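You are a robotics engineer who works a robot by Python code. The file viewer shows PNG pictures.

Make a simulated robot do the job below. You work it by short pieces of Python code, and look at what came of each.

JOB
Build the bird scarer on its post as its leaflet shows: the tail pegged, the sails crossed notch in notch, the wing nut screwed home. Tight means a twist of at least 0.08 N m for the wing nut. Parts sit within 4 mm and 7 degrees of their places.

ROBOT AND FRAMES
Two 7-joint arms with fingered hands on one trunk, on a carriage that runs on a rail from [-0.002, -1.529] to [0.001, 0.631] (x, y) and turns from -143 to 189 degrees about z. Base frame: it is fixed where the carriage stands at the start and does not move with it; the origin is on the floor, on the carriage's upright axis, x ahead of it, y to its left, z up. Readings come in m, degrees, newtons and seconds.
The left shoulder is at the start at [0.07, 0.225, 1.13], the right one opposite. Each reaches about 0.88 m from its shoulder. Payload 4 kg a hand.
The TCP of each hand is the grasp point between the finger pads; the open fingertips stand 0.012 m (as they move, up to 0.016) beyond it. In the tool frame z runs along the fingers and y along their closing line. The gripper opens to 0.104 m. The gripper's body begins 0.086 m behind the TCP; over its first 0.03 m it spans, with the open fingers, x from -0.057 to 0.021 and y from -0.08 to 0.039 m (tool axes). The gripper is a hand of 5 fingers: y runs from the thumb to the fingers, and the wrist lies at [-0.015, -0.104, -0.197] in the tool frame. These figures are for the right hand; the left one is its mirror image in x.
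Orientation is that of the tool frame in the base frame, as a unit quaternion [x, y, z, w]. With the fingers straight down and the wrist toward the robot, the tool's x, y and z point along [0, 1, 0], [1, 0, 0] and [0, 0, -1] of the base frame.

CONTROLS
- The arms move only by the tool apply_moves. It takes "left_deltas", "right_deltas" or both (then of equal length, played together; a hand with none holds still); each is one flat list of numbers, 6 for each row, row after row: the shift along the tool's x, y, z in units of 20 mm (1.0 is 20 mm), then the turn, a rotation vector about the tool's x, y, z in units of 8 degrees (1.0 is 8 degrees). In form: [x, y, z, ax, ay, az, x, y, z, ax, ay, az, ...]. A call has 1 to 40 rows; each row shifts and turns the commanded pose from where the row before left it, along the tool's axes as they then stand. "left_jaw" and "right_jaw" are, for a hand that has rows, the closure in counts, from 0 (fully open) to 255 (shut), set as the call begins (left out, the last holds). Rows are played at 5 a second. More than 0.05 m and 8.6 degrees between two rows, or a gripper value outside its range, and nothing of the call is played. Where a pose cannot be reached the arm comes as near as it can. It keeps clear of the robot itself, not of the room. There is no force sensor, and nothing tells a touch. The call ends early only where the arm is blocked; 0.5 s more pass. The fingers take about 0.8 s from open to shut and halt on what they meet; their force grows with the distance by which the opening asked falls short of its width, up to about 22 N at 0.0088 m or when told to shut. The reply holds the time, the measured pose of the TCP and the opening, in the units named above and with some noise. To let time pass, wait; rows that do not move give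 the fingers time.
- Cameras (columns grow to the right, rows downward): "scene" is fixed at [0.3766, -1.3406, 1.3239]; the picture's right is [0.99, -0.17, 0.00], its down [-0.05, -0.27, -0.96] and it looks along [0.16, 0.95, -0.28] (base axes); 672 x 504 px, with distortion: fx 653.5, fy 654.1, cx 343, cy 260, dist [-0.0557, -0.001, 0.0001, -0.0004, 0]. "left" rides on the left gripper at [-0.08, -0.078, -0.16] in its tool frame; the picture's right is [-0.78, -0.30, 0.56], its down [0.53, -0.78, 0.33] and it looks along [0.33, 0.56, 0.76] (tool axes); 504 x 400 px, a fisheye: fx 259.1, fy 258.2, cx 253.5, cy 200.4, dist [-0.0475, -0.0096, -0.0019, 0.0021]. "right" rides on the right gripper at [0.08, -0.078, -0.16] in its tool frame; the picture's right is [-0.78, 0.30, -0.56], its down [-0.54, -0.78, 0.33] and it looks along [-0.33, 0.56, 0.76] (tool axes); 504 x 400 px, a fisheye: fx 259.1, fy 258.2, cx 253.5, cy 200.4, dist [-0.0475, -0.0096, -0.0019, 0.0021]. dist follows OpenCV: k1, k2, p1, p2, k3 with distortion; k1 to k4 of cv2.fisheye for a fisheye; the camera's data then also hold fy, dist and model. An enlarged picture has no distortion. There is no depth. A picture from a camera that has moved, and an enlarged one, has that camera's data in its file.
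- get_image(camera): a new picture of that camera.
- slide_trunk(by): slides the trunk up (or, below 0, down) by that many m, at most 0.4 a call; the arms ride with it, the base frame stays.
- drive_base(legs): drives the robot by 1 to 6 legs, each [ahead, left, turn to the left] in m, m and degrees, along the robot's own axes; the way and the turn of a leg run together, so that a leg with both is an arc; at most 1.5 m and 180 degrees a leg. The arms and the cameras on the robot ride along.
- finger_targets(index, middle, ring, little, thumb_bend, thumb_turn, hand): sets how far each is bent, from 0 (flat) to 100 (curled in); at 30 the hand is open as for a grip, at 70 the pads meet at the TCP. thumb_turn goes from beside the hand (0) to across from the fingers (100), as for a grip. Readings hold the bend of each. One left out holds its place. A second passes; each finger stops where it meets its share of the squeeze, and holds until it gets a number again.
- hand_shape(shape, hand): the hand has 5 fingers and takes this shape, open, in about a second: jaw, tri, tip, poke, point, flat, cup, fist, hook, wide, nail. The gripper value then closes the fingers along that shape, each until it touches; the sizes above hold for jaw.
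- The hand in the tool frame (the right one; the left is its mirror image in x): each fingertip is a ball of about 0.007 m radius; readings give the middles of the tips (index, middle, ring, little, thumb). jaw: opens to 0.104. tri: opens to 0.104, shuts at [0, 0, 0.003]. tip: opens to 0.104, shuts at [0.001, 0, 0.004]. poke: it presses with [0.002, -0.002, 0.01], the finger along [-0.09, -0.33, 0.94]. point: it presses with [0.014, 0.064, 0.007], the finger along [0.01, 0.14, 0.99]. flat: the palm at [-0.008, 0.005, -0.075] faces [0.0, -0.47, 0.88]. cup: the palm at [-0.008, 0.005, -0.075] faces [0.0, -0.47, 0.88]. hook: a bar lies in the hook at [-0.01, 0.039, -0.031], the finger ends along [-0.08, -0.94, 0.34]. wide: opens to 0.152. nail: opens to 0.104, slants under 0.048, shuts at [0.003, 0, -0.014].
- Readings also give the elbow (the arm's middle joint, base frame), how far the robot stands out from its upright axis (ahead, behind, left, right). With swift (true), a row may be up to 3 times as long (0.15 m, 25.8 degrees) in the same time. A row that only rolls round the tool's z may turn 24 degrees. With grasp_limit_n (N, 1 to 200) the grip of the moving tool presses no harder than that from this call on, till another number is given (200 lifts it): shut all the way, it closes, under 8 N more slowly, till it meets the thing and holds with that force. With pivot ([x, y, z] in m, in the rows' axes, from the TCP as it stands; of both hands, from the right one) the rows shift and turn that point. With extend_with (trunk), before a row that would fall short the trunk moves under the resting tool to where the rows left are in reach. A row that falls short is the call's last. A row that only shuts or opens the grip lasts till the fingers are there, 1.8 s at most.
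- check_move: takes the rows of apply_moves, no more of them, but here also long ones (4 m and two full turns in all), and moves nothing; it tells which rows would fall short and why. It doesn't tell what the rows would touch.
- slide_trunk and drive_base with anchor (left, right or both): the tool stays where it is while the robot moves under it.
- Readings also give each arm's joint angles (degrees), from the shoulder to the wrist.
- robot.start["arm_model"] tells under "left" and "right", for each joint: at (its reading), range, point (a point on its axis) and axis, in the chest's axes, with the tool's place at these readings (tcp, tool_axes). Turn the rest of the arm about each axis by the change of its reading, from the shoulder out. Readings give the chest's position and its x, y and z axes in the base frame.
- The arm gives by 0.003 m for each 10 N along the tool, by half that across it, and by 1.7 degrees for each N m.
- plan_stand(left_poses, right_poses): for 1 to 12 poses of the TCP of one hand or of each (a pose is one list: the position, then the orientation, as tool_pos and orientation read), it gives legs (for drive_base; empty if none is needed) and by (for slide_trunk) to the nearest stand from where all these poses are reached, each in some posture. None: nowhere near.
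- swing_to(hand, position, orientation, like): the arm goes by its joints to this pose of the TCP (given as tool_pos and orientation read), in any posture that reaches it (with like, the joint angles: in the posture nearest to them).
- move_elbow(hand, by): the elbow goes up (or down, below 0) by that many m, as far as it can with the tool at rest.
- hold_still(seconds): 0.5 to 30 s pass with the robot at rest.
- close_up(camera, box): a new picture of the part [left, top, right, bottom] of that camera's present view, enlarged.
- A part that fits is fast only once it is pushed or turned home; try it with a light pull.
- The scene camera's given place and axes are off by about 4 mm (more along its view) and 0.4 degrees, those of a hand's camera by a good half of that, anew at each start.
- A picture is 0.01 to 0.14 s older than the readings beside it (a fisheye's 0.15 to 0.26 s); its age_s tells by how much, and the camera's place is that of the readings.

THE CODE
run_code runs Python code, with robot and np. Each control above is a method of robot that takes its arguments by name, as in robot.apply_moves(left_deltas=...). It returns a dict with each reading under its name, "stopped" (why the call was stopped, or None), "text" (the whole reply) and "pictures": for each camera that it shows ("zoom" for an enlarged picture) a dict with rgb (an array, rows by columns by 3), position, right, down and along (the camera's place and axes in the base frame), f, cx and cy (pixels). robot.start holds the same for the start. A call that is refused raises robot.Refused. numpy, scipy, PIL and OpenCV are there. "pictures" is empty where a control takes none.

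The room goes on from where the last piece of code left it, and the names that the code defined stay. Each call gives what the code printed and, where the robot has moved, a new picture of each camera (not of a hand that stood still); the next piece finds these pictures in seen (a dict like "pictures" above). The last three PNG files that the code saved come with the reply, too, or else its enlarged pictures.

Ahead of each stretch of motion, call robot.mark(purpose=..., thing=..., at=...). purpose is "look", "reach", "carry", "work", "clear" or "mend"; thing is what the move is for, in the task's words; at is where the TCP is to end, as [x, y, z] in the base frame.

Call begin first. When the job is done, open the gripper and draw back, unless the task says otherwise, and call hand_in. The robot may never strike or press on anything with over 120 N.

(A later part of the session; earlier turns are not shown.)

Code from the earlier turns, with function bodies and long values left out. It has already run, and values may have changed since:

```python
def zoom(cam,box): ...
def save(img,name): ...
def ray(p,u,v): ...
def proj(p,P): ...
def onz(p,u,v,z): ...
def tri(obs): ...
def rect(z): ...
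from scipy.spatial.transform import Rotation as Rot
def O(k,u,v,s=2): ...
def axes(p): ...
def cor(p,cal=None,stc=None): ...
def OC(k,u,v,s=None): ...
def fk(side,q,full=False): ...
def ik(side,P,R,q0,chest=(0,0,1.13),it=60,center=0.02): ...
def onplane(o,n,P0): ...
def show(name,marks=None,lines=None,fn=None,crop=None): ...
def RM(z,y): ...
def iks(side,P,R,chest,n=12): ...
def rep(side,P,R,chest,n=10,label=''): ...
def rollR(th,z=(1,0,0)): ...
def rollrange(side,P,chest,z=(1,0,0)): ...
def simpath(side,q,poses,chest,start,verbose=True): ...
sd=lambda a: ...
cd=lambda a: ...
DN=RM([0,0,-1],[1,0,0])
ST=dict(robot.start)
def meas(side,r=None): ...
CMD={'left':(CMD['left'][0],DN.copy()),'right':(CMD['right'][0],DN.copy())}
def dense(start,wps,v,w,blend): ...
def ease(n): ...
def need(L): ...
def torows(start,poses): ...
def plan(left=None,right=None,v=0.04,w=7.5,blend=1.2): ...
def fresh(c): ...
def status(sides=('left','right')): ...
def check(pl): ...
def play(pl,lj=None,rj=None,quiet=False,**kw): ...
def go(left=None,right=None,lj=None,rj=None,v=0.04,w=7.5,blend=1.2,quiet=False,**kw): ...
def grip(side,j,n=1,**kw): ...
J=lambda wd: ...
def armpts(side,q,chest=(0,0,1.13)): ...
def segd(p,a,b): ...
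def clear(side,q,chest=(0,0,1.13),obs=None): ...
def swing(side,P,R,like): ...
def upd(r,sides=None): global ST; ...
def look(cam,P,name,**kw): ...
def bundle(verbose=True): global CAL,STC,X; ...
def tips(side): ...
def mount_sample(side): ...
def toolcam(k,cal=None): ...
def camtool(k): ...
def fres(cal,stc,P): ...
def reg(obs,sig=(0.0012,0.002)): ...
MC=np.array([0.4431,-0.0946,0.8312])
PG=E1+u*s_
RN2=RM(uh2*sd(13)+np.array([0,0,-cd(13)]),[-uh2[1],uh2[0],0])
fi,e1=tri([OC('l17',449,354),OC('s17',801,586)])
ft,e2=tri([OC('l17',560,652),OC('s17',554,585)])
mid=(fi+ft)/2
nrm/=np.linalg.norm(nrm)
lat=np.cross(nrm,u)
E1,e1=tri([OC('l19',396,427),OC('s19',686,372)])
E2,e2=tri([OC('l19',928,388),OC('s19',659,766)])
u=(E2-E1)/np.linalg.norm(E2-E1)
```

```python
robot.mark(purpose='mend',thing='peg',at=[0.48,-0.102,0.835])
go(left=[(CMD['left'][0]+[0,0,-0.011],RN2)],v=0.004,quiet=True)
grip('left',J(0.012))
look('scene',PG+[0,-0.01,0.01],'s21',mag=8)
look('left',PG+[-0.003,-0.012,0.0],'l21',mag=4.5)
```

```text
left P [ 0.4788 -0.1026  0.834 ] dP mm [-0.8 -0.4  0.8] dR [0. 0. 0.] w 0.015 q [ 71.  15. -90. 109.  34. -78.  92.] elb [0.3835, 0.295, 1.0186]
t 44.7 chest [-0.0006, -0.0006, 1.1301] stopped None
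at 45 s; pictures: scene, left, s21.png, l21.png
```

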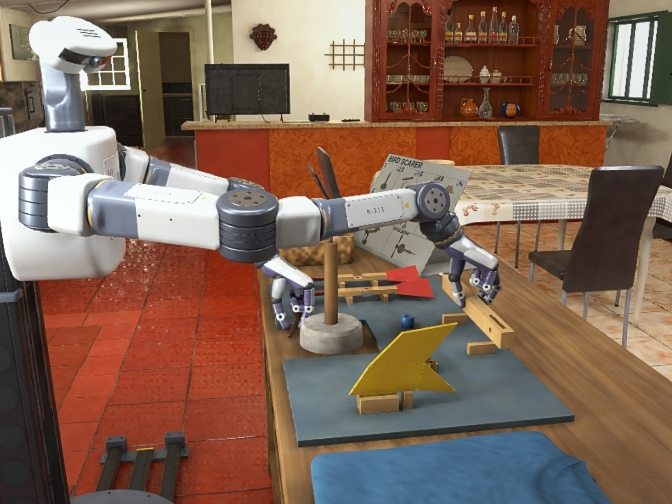

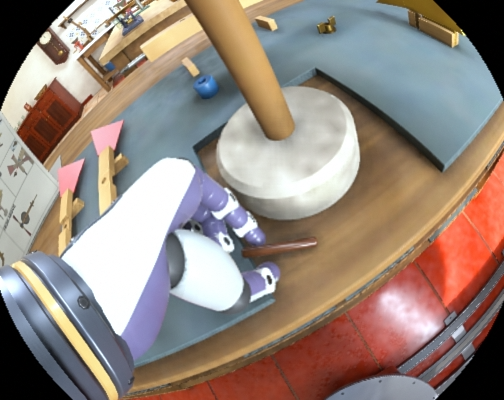

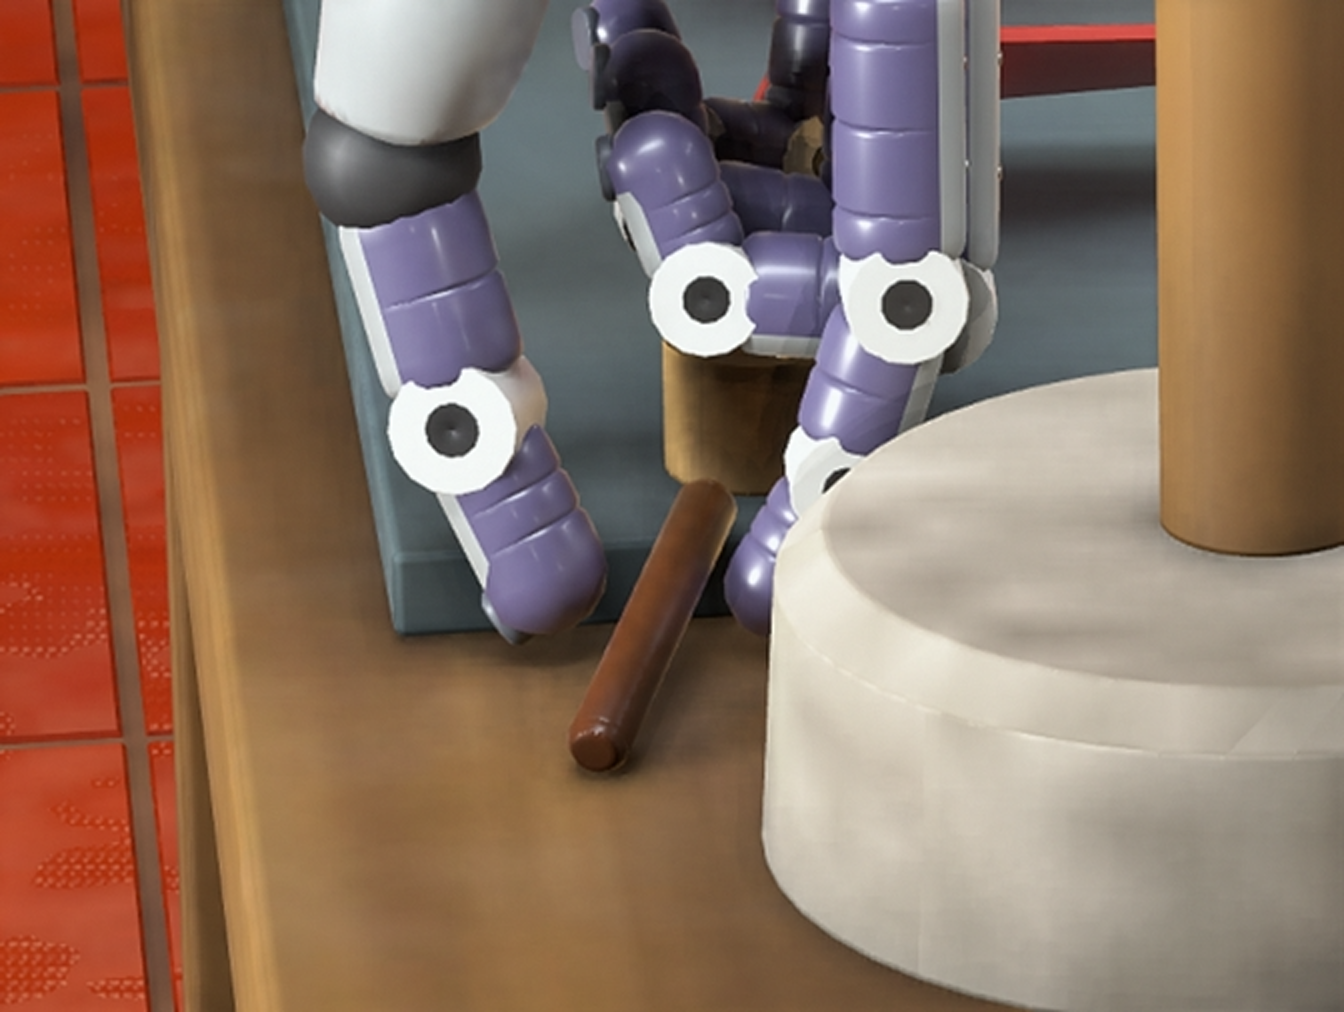

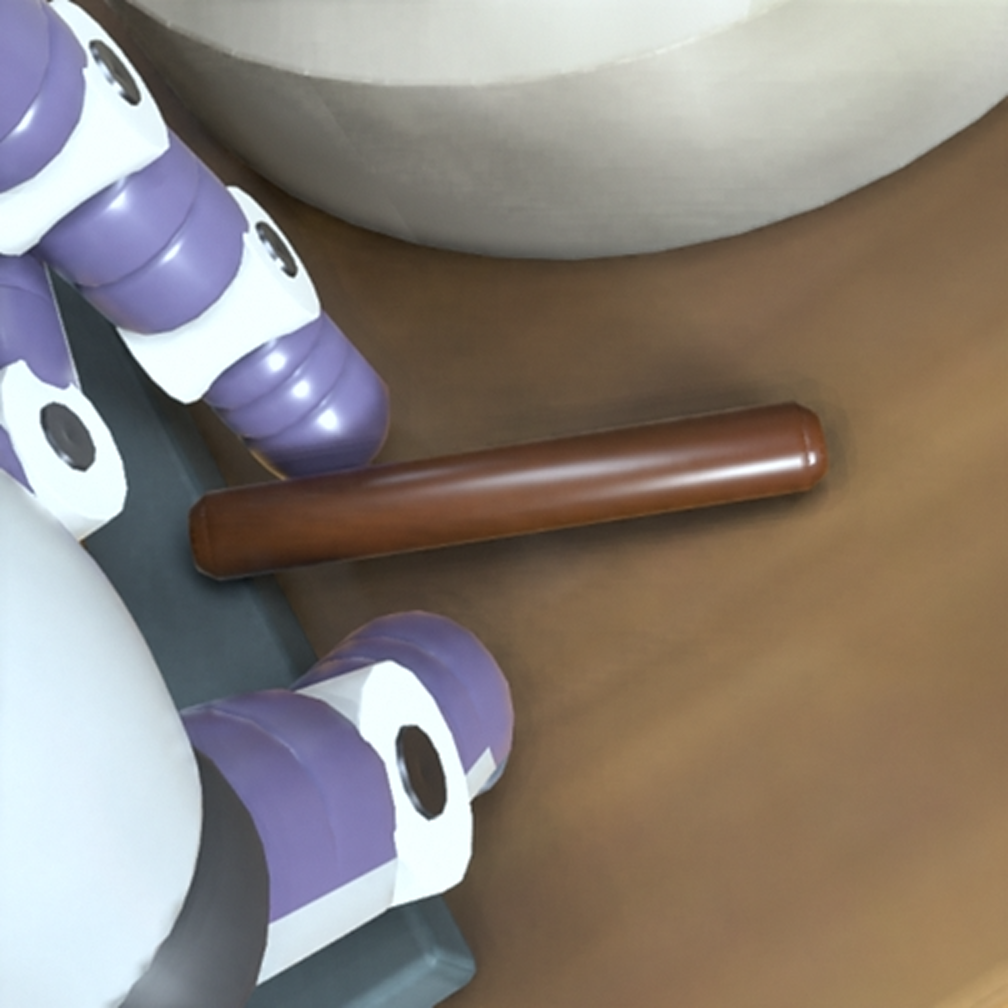

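```python
reg([('l21',475,968,MC)])
E1,e1=tri([OC('l21',198,537),OC('s21',709,503)]); E2,e2=tri([OC('l21',821,445),OC('s21',597,752)])
u=(E2-E1)/np.linalg.norm(E2-E1); print(E1,E2,e1,e2,np.linalg.norm(E2-E1),u,np.degrees(np.arctan2(u[1],u[0])))
PG=E1+u*0.0135; print(PG)
def nailR(yawfix=0):
    xx=Rot.from_euler('z',yawfix,degrees=True).apply(-u); yy=np.cross([0,0,-1],xx); yy/=np.linalg.norm(yy); return np.array([xx,yy,np.cross(xx,yy)]).T
for yf in (0,6,12):
    R_=nailR(yf); T_=PG+R_[:,2]*0.0105+R_[:,0]*0.002
    out=[]
    for l in ((-0.002,0.018,-0.014),(-0.002,0.034,-0.017),(-0.002,0.047,-0.036)):
        p=T_+R_@np.array(l); out.append((round(np.linalg.norm(p[:2]-X['post_top'][:2]),4),round(p[2],4)))
    print(yf,out,'thumb',T_+R_@np.array([-0.002,-0.019,-0.015]),T_+R_@np.array([-0.002,-0.04,-0.018]))
```

```text
reg left21 [-0.7 -1.3  0.6] [ 0.04 -0.02  0.  ] res [-0.1 -0.2]
[ 0.485  -0.0914  0.8357] [ 0.4656 -0.1422  0.8229] [0.0013 0.0013] [0.0007 0.0007] 0.05586447887522088 [-0.3473 -0.9093 -0.2291] -110.9013449190574
[ 0.4803 -0.1037  0.8326]
0 [(np.float64(0.0769), np.float64(0.836)), (np.float64(0.0632), np.float64(0.8389)), (np.float64(0.0503), np.float64(0.8574))] thumb [ 0.4622 -0.0979  0.837 ] [ 0.4423 -0.091   0.8399]
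6 [(np.float64(0.0779), np.float64(0.836)), (np.float64(0.0654), np.float64(0.8389)), (np.float64(0.0535), np.float64(0.8574))] thumb [ 0.4617 -0.0998  0.837 ] [ 0.4412 -0.0951  0.8399]
12 [(np.float64(0.079), np.float64(0.836)), (np.float64(0.068), np.float64(0.8389)), (np.float64(0.0573), np.float64(0.8574))] thumb [ 0.4614 -0.1018  0.837 ] [ 0.4405 -0.0992  0.8399]
at 45 s; pictures: none, as the robot has not moved
```

```python
P0=CMD['left'][0].copy()
go(left=[(P0+[-0.015,0,0],RN2)],v=0.004,quiet=True)
go(left=[(P0+[-0.013,0,0.012],RN2),(P0+[-0.012,0.002,0.036],DN)],v=0.012,blend=0.4)
r=robot.hand_shape(shape='nail',hand='left'); upd(r)
look('scene',PG+[-0.01,-0.01,0.01],'s22',mag=8)
look('left',PG+[-0.013,-0.012,0.0],'l22',mag=4.5)
```

```text
left P [ 0.4645 -0.0996  0.8699] dP mm [-3.1  0.6  0.7] dR [0.2 0.  0. ] w 0.0104 q [ 77.   5. -89. 106.  40. -99.  97.] elb [0.4024, 0.2326, 1.0544]
t 47.6 chest [0.0006, -0.0012, 1.1318] stopped None
at 50 s; pictures: scene, left, s22.png, l22.png
```

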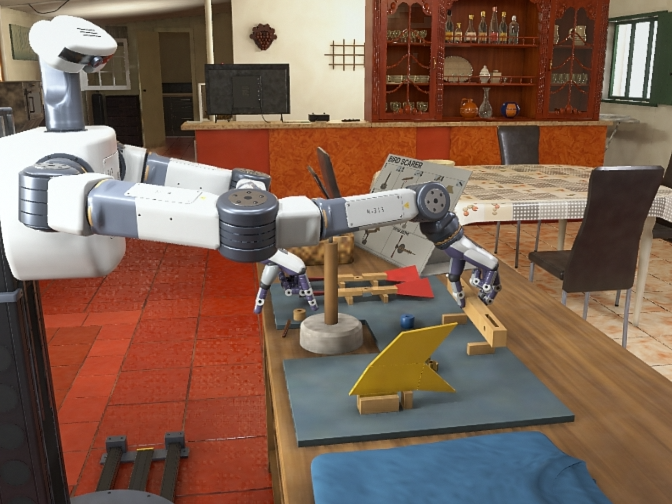

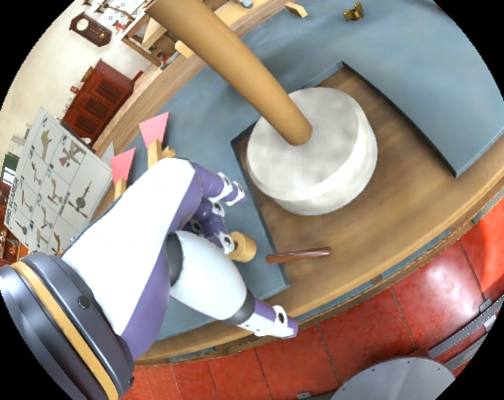

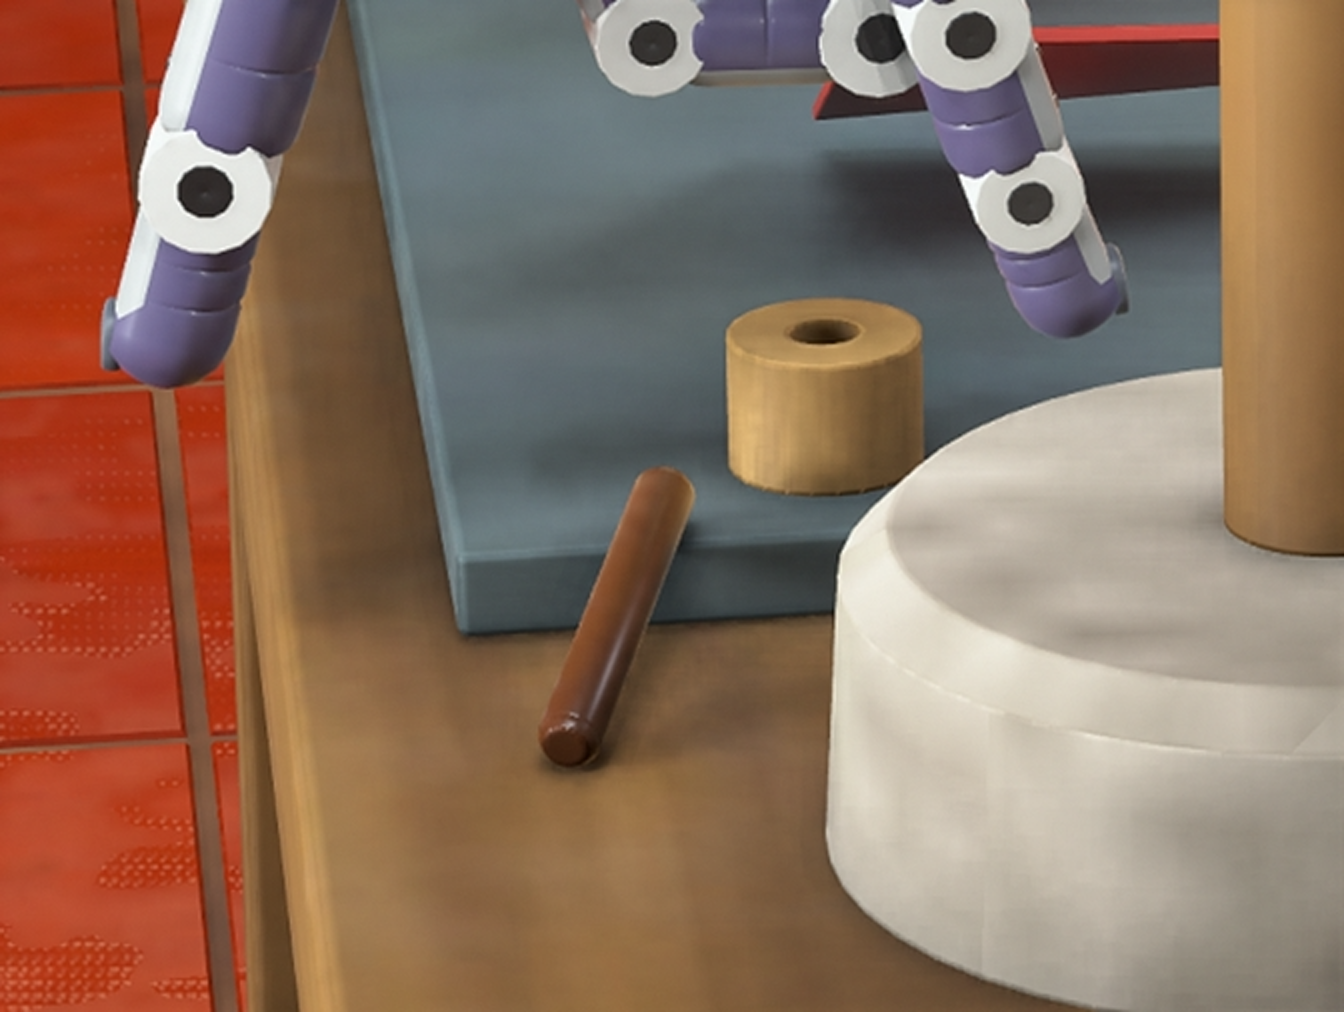

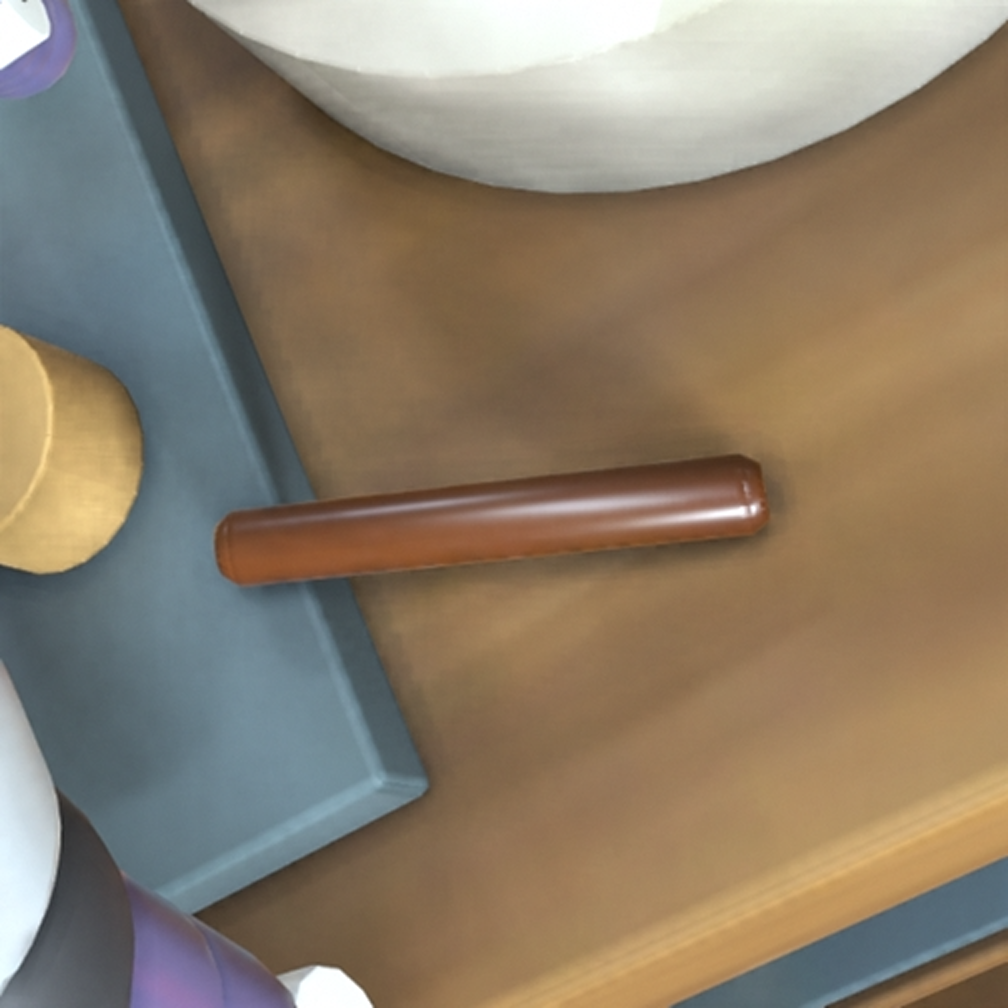

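```python
MCB=np.array([0.4428,-0.0948,0.8205]); MCT=np.array([0.4435,-0.0942,0.8308])
print(onplane(OC('s22',461,556),[0,1,0],MCT),onplane(OC('s22',459,634),[0,1,0],MCB))
reg([('l22',383,783,MCT),('l22',428,790,MCB)])
E1,e1=tri([OC('l22',219,551),OC('s22',666,491)]); E2,e2=tri([OC('l22',763,493),OC('s22',566,746)])
u=(E2-E1)/np.linalg.norm(E2-E1); print(E1,E2,e1,e2,np.linalg.norm(E2-E1),u,np.degrees(np.arctan2(u[1],u[0])))
PG=E1+u*0.014; print(PG)
uh=np.array([u[0],u[1],0]); uh/=np.linalg.norm(uh); uh2=Rot.from_euler('z',6,degrees=True).apply(uh)
RN=RM(uh2*sd(-6)+np.array([0,0,-cd(6)]),[-uh2[1],uh2[0],0])
T=PG+RN[:,2]*0.0105+RN[:,0]*0.002
for l in ((-0.002,0.0155,-0.014),(-0.002,0.0335,-0.021),(-0.002,0.041,-0.0325),(-0.002,0.0485,-0.044)):
    p=T+RN@np.array(l); print(round(np.linalg.norm(p[:2]-X['post_top'][:2]),4),p)
print('thumb',T+RN@np.array([-0.002,-0.016,-0.015]))
```

```text
[ 0.4436 -0.0942  0.8313] [ 0.443  -0.0948  0.8209]
reg left22 [ 0.6 -1.1 -0.3] [ 0.02  0.05 -0.01] res [-3.5 -1.8  3.7  1.7]
[ 0.4707 -0.089   0.8367] [ 0.4532 -0.1413  0.8239] [0.0004 0.0004] [0.0002 0.0002] 0.05661607545565131 [-0.3091 -0.9238 -0.2261] -108.50065496328448
[ 0.4664 -0.1019  0.8335]
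0.091 [ 0.4814 -0.1056  0.837 ]
0.0761 [ 0.4988 -0.1103  0.844 ]
0.0697 [ 0.5059 -0.1131  0.8554]
0.0636 [ 0.513  -0.1158  0.8669]
thumb [ 0.4507 -0.0989  0.838 ]
at 50 s; pictures: none, as the robot has not moved
```

```python
PG=E1+u*0.0155
RN=RM(uh2*sd(-4)+np.array([0,0,-cd(4)]),[-uh2[1],uh2[0],0])
T=PG+RN[:,2]*0.0105+RN[:,0]*0.002
grip('left',J(0.017),quiet=True)
go(left=[(T+[0,0,0.02],RN),(T+[0,0,0.008],RN)],v=0.008,w=4,blend=0.5)
print(ST['left_fingertips'])
look('scene',PG+[0.005,0,0.01],'s23',mag=8)
look('left',PG+[0,0,0.004],'l23',mag=4.5)
```

```text
left P [ 0.4647 -0.0999  0.831 ] dP mm [-1.8  0.8  0.1] dR [0.  0.2 0.1] w 0.0174 q [ 76.   6. -95. 105.  38. -90.  87.] elb [0.4005, 0.2402, 1.047]
t 55.7 chest [0.0007, -0.0005, 1.1308] stopped None
[[-0.0027, 0.0154, -0.013], [0.0093, -0.0038, -0.047], [0.0249, -0.0073, -0.055], [0.0366, -0.0081, -0.0615], [-0.0019, -0.0168, -0.0149]]
at 56 s; pictures: scene, left, s23.png, l23.png
```

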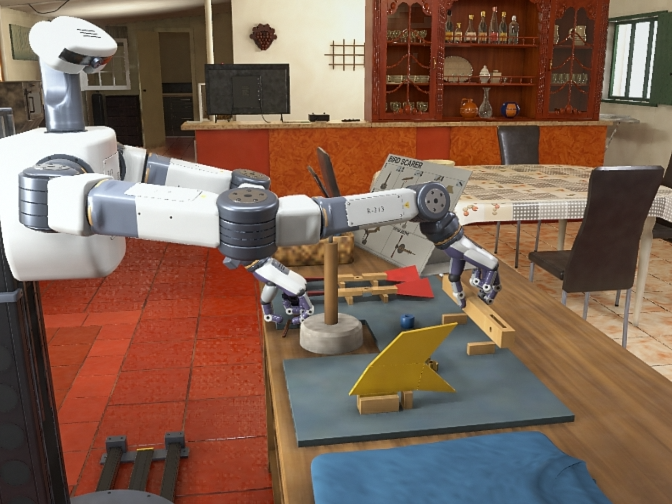

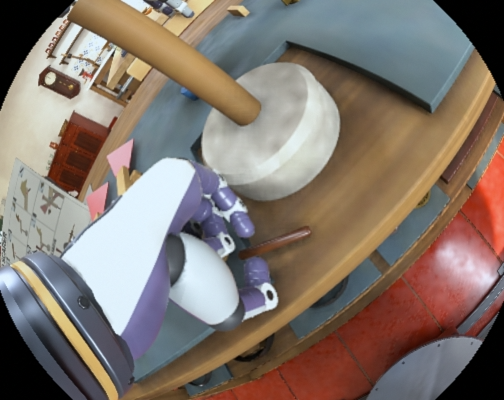

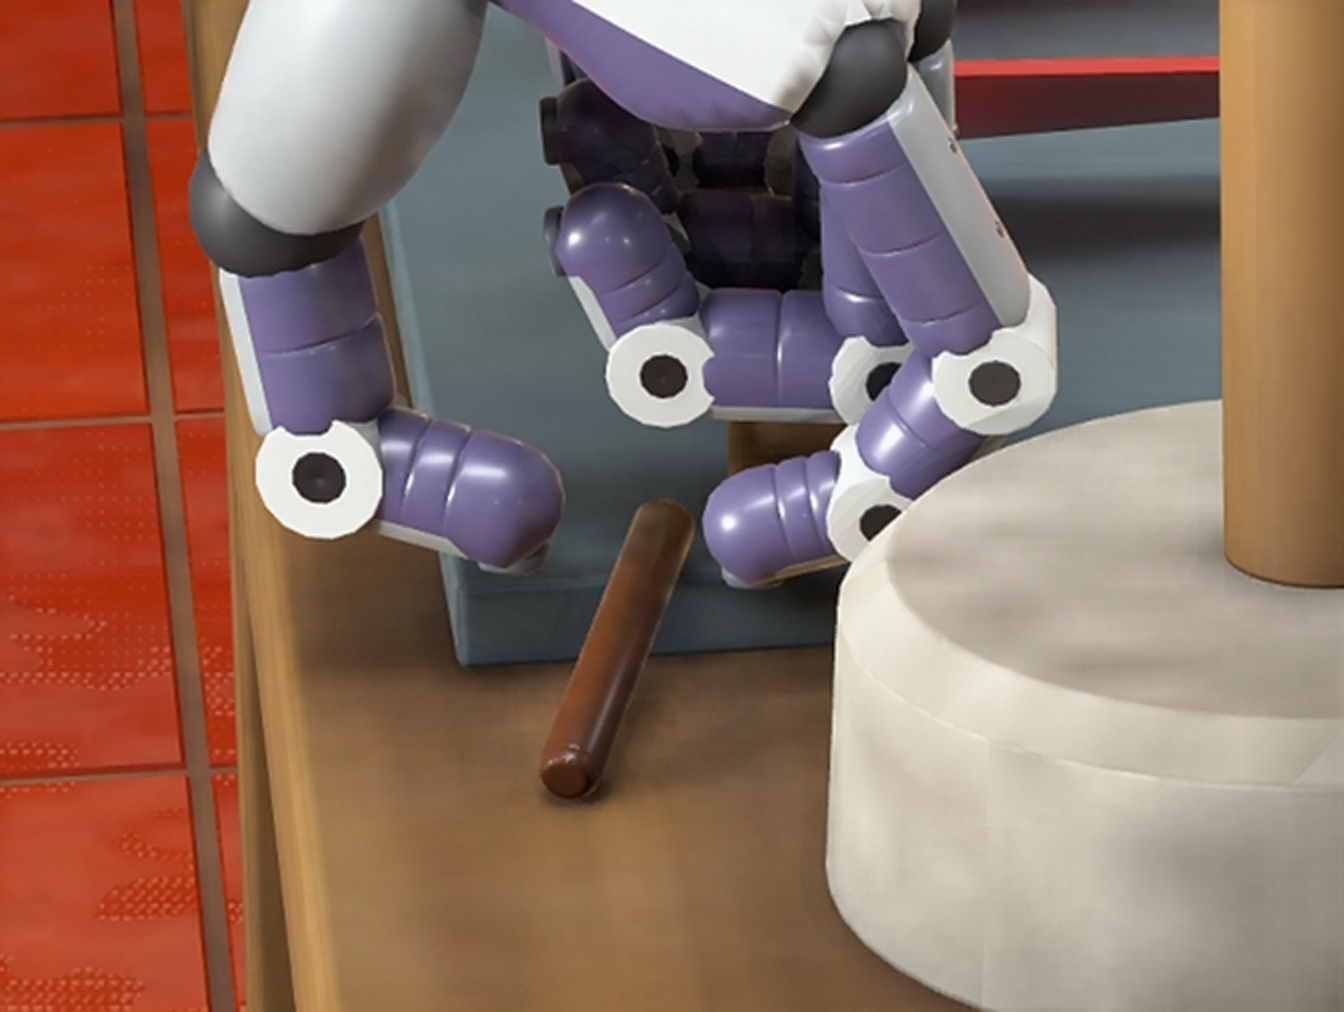

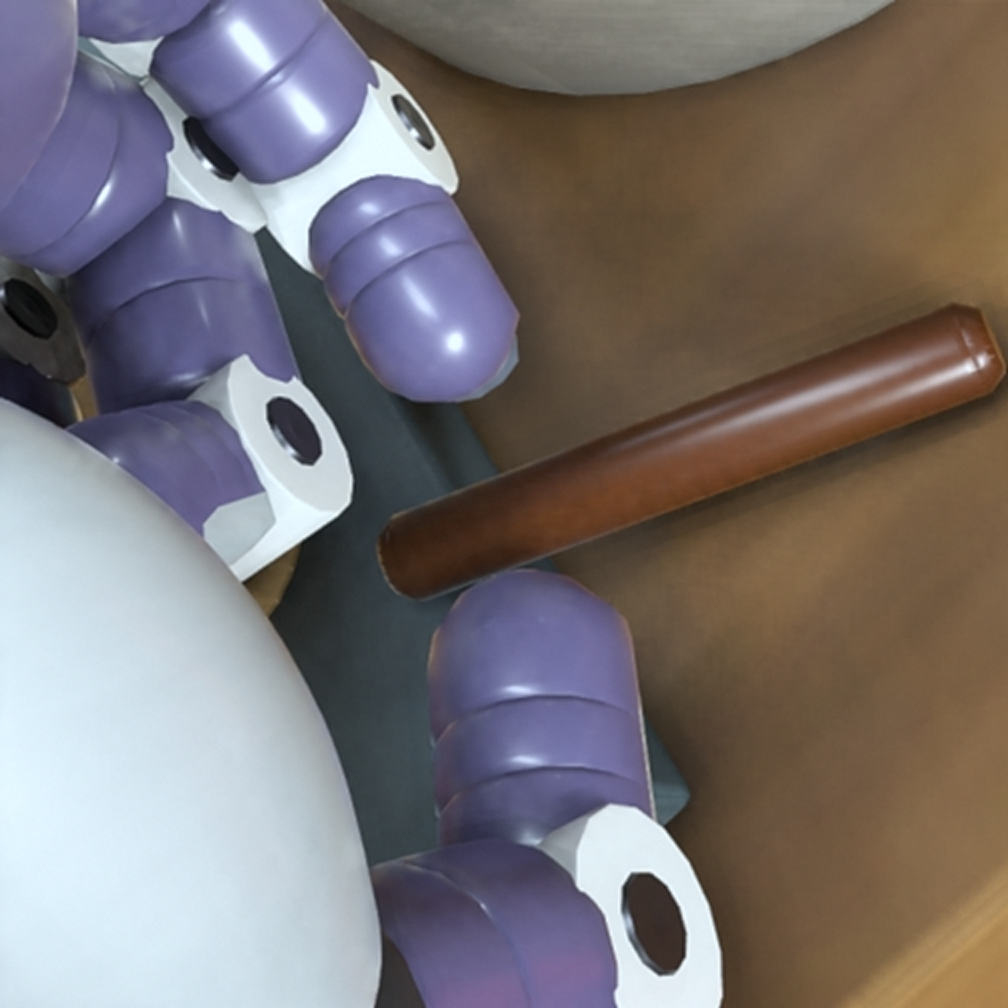

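```python
reg([('l23',690,797,MCB),('l23',386,561,E1),('l23',994,345,E2)])
fi,e1=tri([OC('l23',440,326),OC('s23',756,523)]); ft,e2=tri([OC('l23',531,665),OC('s23',503,501)]); mid=(fi+ft)/2
nrm=np.cross(u,np.cross([0,0,1],u)); nrm/=np.linalg.norm(nrm); lat=np.cross(nrm,u)
for p in (fi,ft,mid): print(p,'s',(p-E1)@u,'above',(p-E1)@nrm,'lat',(p-E1)@lat)
print(e1,e2,lat)
Pt,Rt=camtool('l23'); print(Pt-CMD['left'][0],Rt.T@(fi-Pt),Rt.T@(ft-Pt))
```

```text
reg left23 [-0.6 -2.  -0.1] [-0.12 -0.02 -0.45] res [ 0.1  3.2  3.9  4.2 -3.7 -7.2]
[ 0.4802 -0.1084  0.8433] s 0.013492457643030588 above 0.009906944406570058 lat 0.015164960905856516
[ 0.4489 -0.1014  0.8457] s 0.016158308265584394 above 0.012989464442759677 lat -0.01673866444745903
[ 0.4646 -0.1049  0.8445] s 0.014825382954307485 above 0.011448204424664866 lat -0.0007868517708012581
[0.0001 0.0001] [0.0001 0.0001] [ 0.9483 -0.3173  0.    ]
[-0.001  -0.0003 -0.0009] [-0.0033  0.0159 -0.0137] [-0.0027 -0.0162 -0.0159]
at 56 s; pictures: none, as the robot has not moved
```

```python
piv=np.array([-0.003,0,-0.0148]); RN3=RN@Rot.from_euler('x',-3,degrees=True).as_matrix()
c=CMD['left'][0]+RN@piv+np.array([0,0,-0.0087])+lat*0.0008+u*0.0005
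go(left=[(c-RN3@piv,RN3)],v=0.004)
look('scene',PG+[0.005,0,0.01],'s24',mag=8)
grip('left',255,grasp_limit_n=5)
print(ST['left_fingertips'])
look('scene',PG+[0.005,0,0.01],'s25',mag=8)
look('left',PG+[0,0,0.004],'l25',mag=4.5)
```

```text
left P [ 0.4653 -0.1021  0.8215] dP mm [-2.6 -0.6 -0.6] dR [ 0.1 -0.   0.1] w 0.0176 q [ 76.   6. -97. 106.  34. -89.  89.] elb [0.3982, 0.2397, 1.0382]
t 56.9 chest [0.0006, -0.0004, 1.1308] stopped None
left P [ 0.4657 -0.1021  0.8212] dP mm [-2.2 -0.6 -0.9] dR [ 0.2 -0.1 -0.1] w 0.0038 q [ 76.   6. -97. 106.  34. -89.  89.] elb [0.3982, 0.2397, 1.0382]
t 58.2 chest [0.0007, -0.0005, 1.1308] stopped None
[[-0.0035, 0.0057, -0.0143], [0.0094, -0.0027, -0.0527], [0.0258, -0.0068, -0.0589], [0.0362, -0.0079, -0.0649], [-0.0033, -0.0118, -0.0155]]
at 58 s; pictures: scene, left, s24.png, s25.png, l25.png
```

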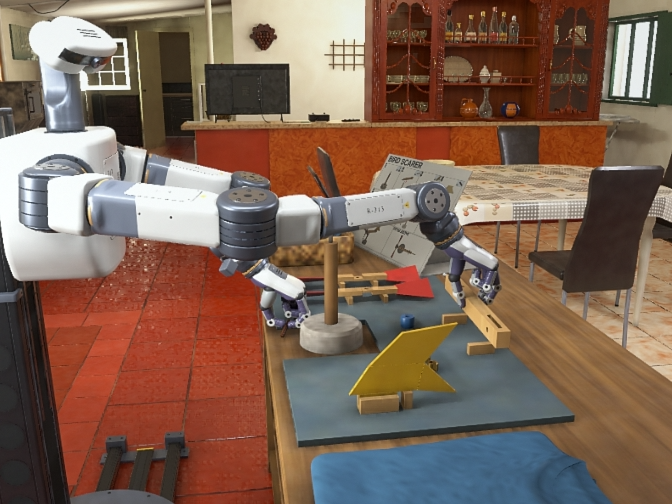

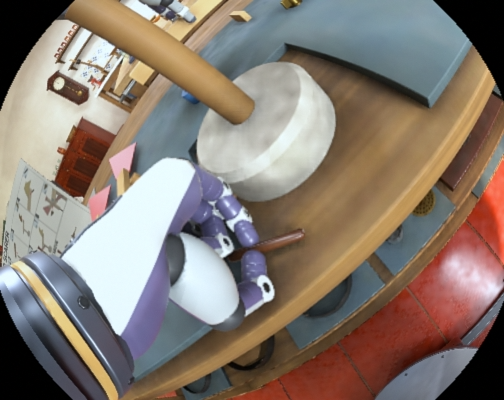

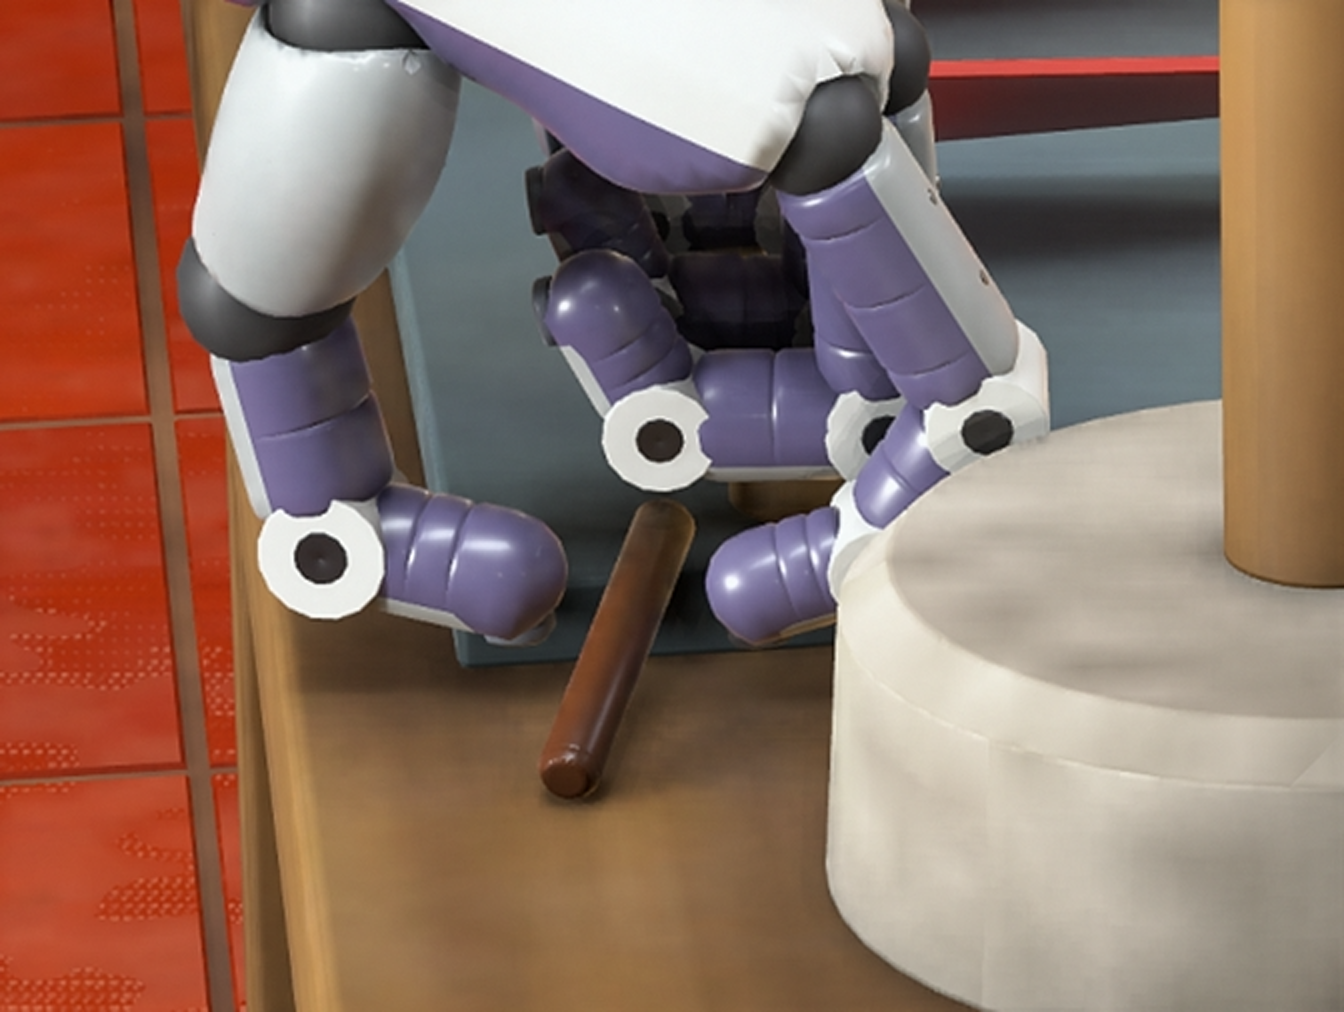

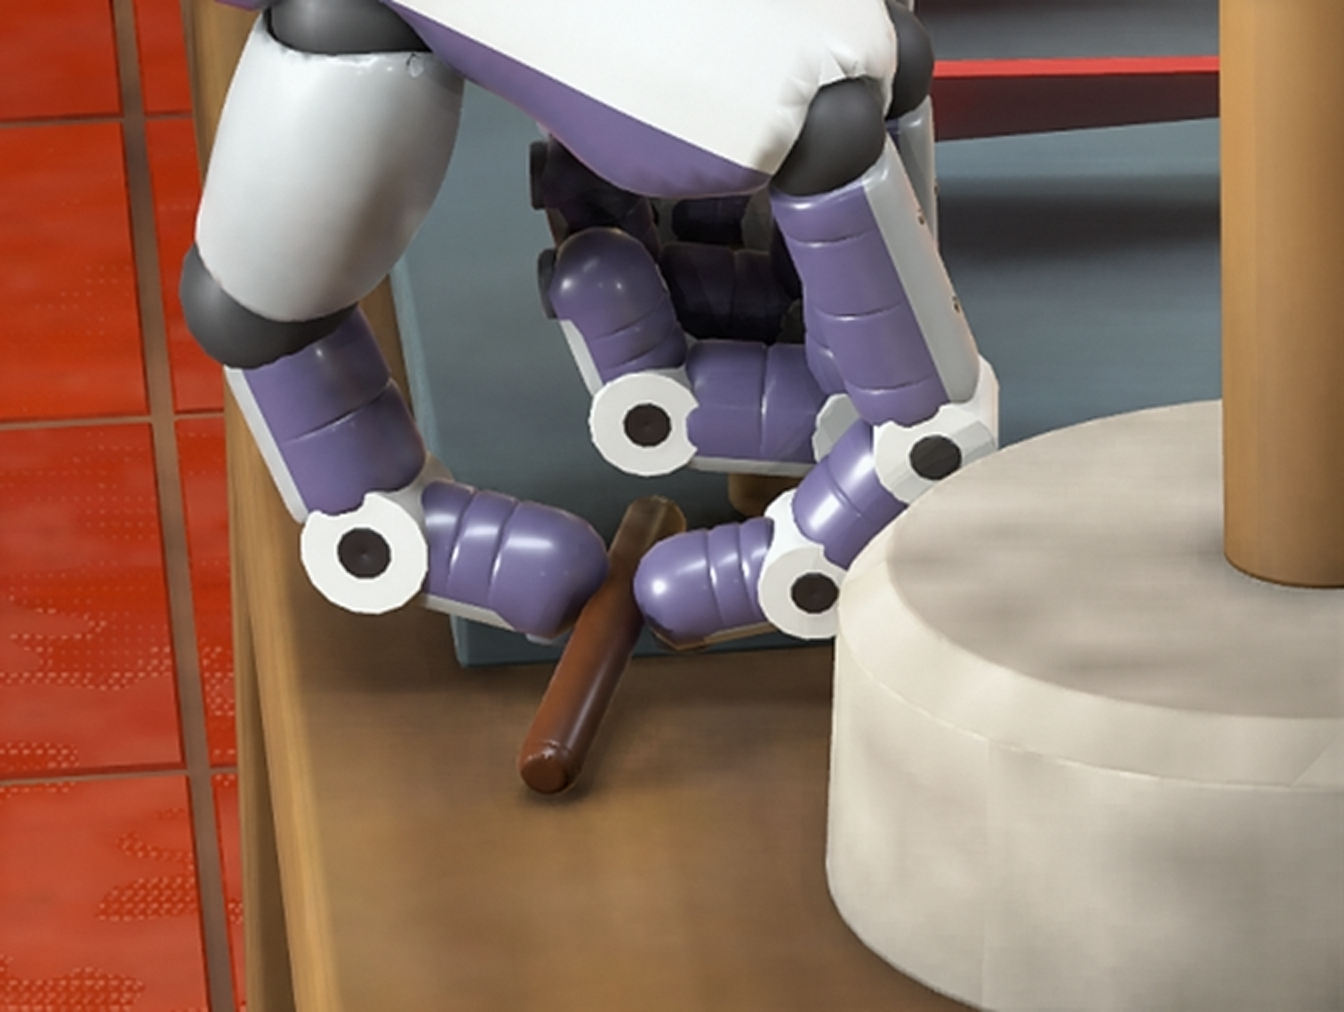

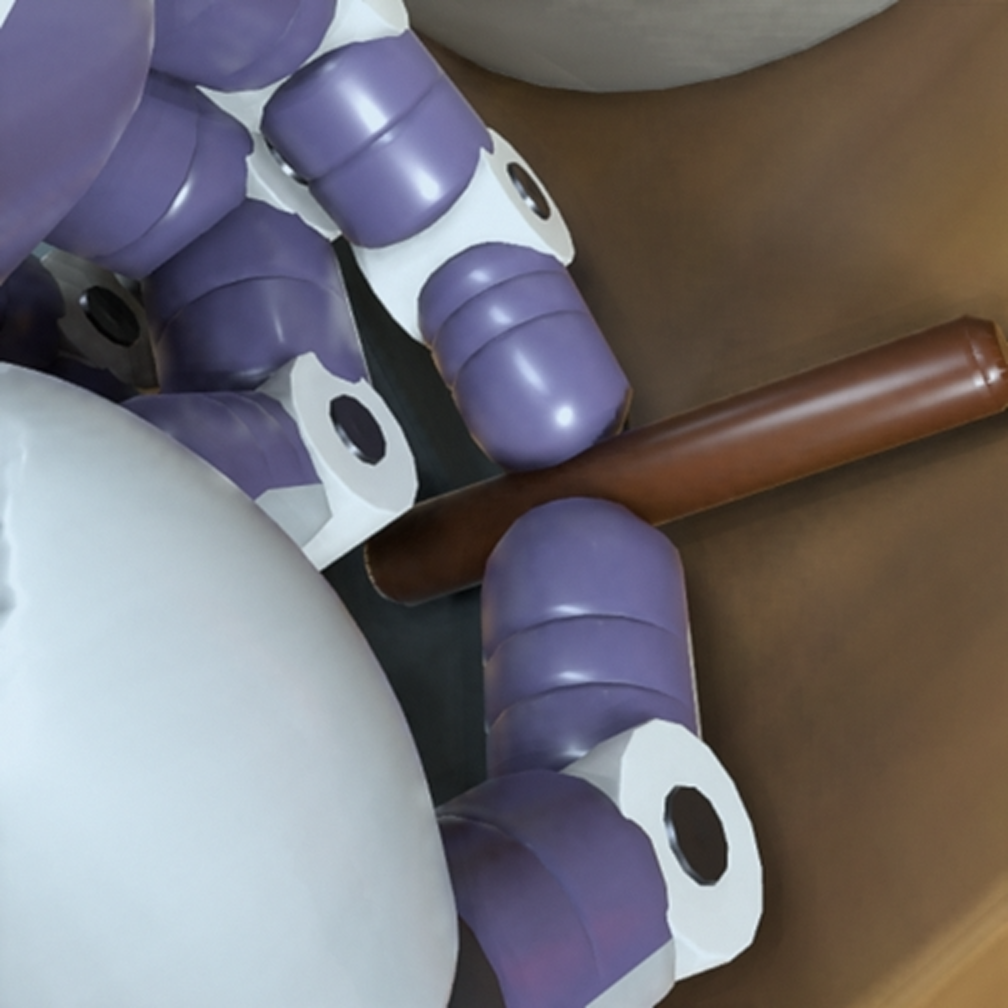

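```python
go(left=[(CMD['left'][0]+[0,0,0.008],RN3)],v=0.004)
print(ST['left_fingertips'])
look('scene',PG+[0.005,0,0.01],'s26',mag=8)
r=robot.hold_still(seconds=2); upd(r)
print(ST['left_fingertips'])
look('scene',PG+[0.005,0,0.01],'s27',mag=8)
look('left',PG+[0,0,0.012],'l27',mag=4.5)
```

```text
left P [ 0.4674 -0.1019  0.8295] dP mm [-0.5 -0.4 -0.6] dR [ 0.2 -0.1  0.1] w 0.0023 q [ 76.   6. -96. 106.  34. -90.  89.] elb [0.3988, 0.2406, 1.046]
t 59.1 chest [0.0007, -0.0005, 1.1308] stopped None
[[-0.0041, 0.0063, -0.0125], [0.0085, -0.0031, -0.0568], [0.025, -0.0062, -0.0644], [0.0364, -0.0059, -0.0698], [-0.0025, -0.0108, -0.0154]]
[[-0.0041, 0.0063, -0.0125], [0.0085, -0.0031, -0.0568], [0.025, -0.0052, -0.064], [0.0364, -0.0059, -0.0698], [-0.0025, -0.0108, -0.0154]]
at 61 s; pictures: scene, left, s26.png, s27.png, l27.png
```

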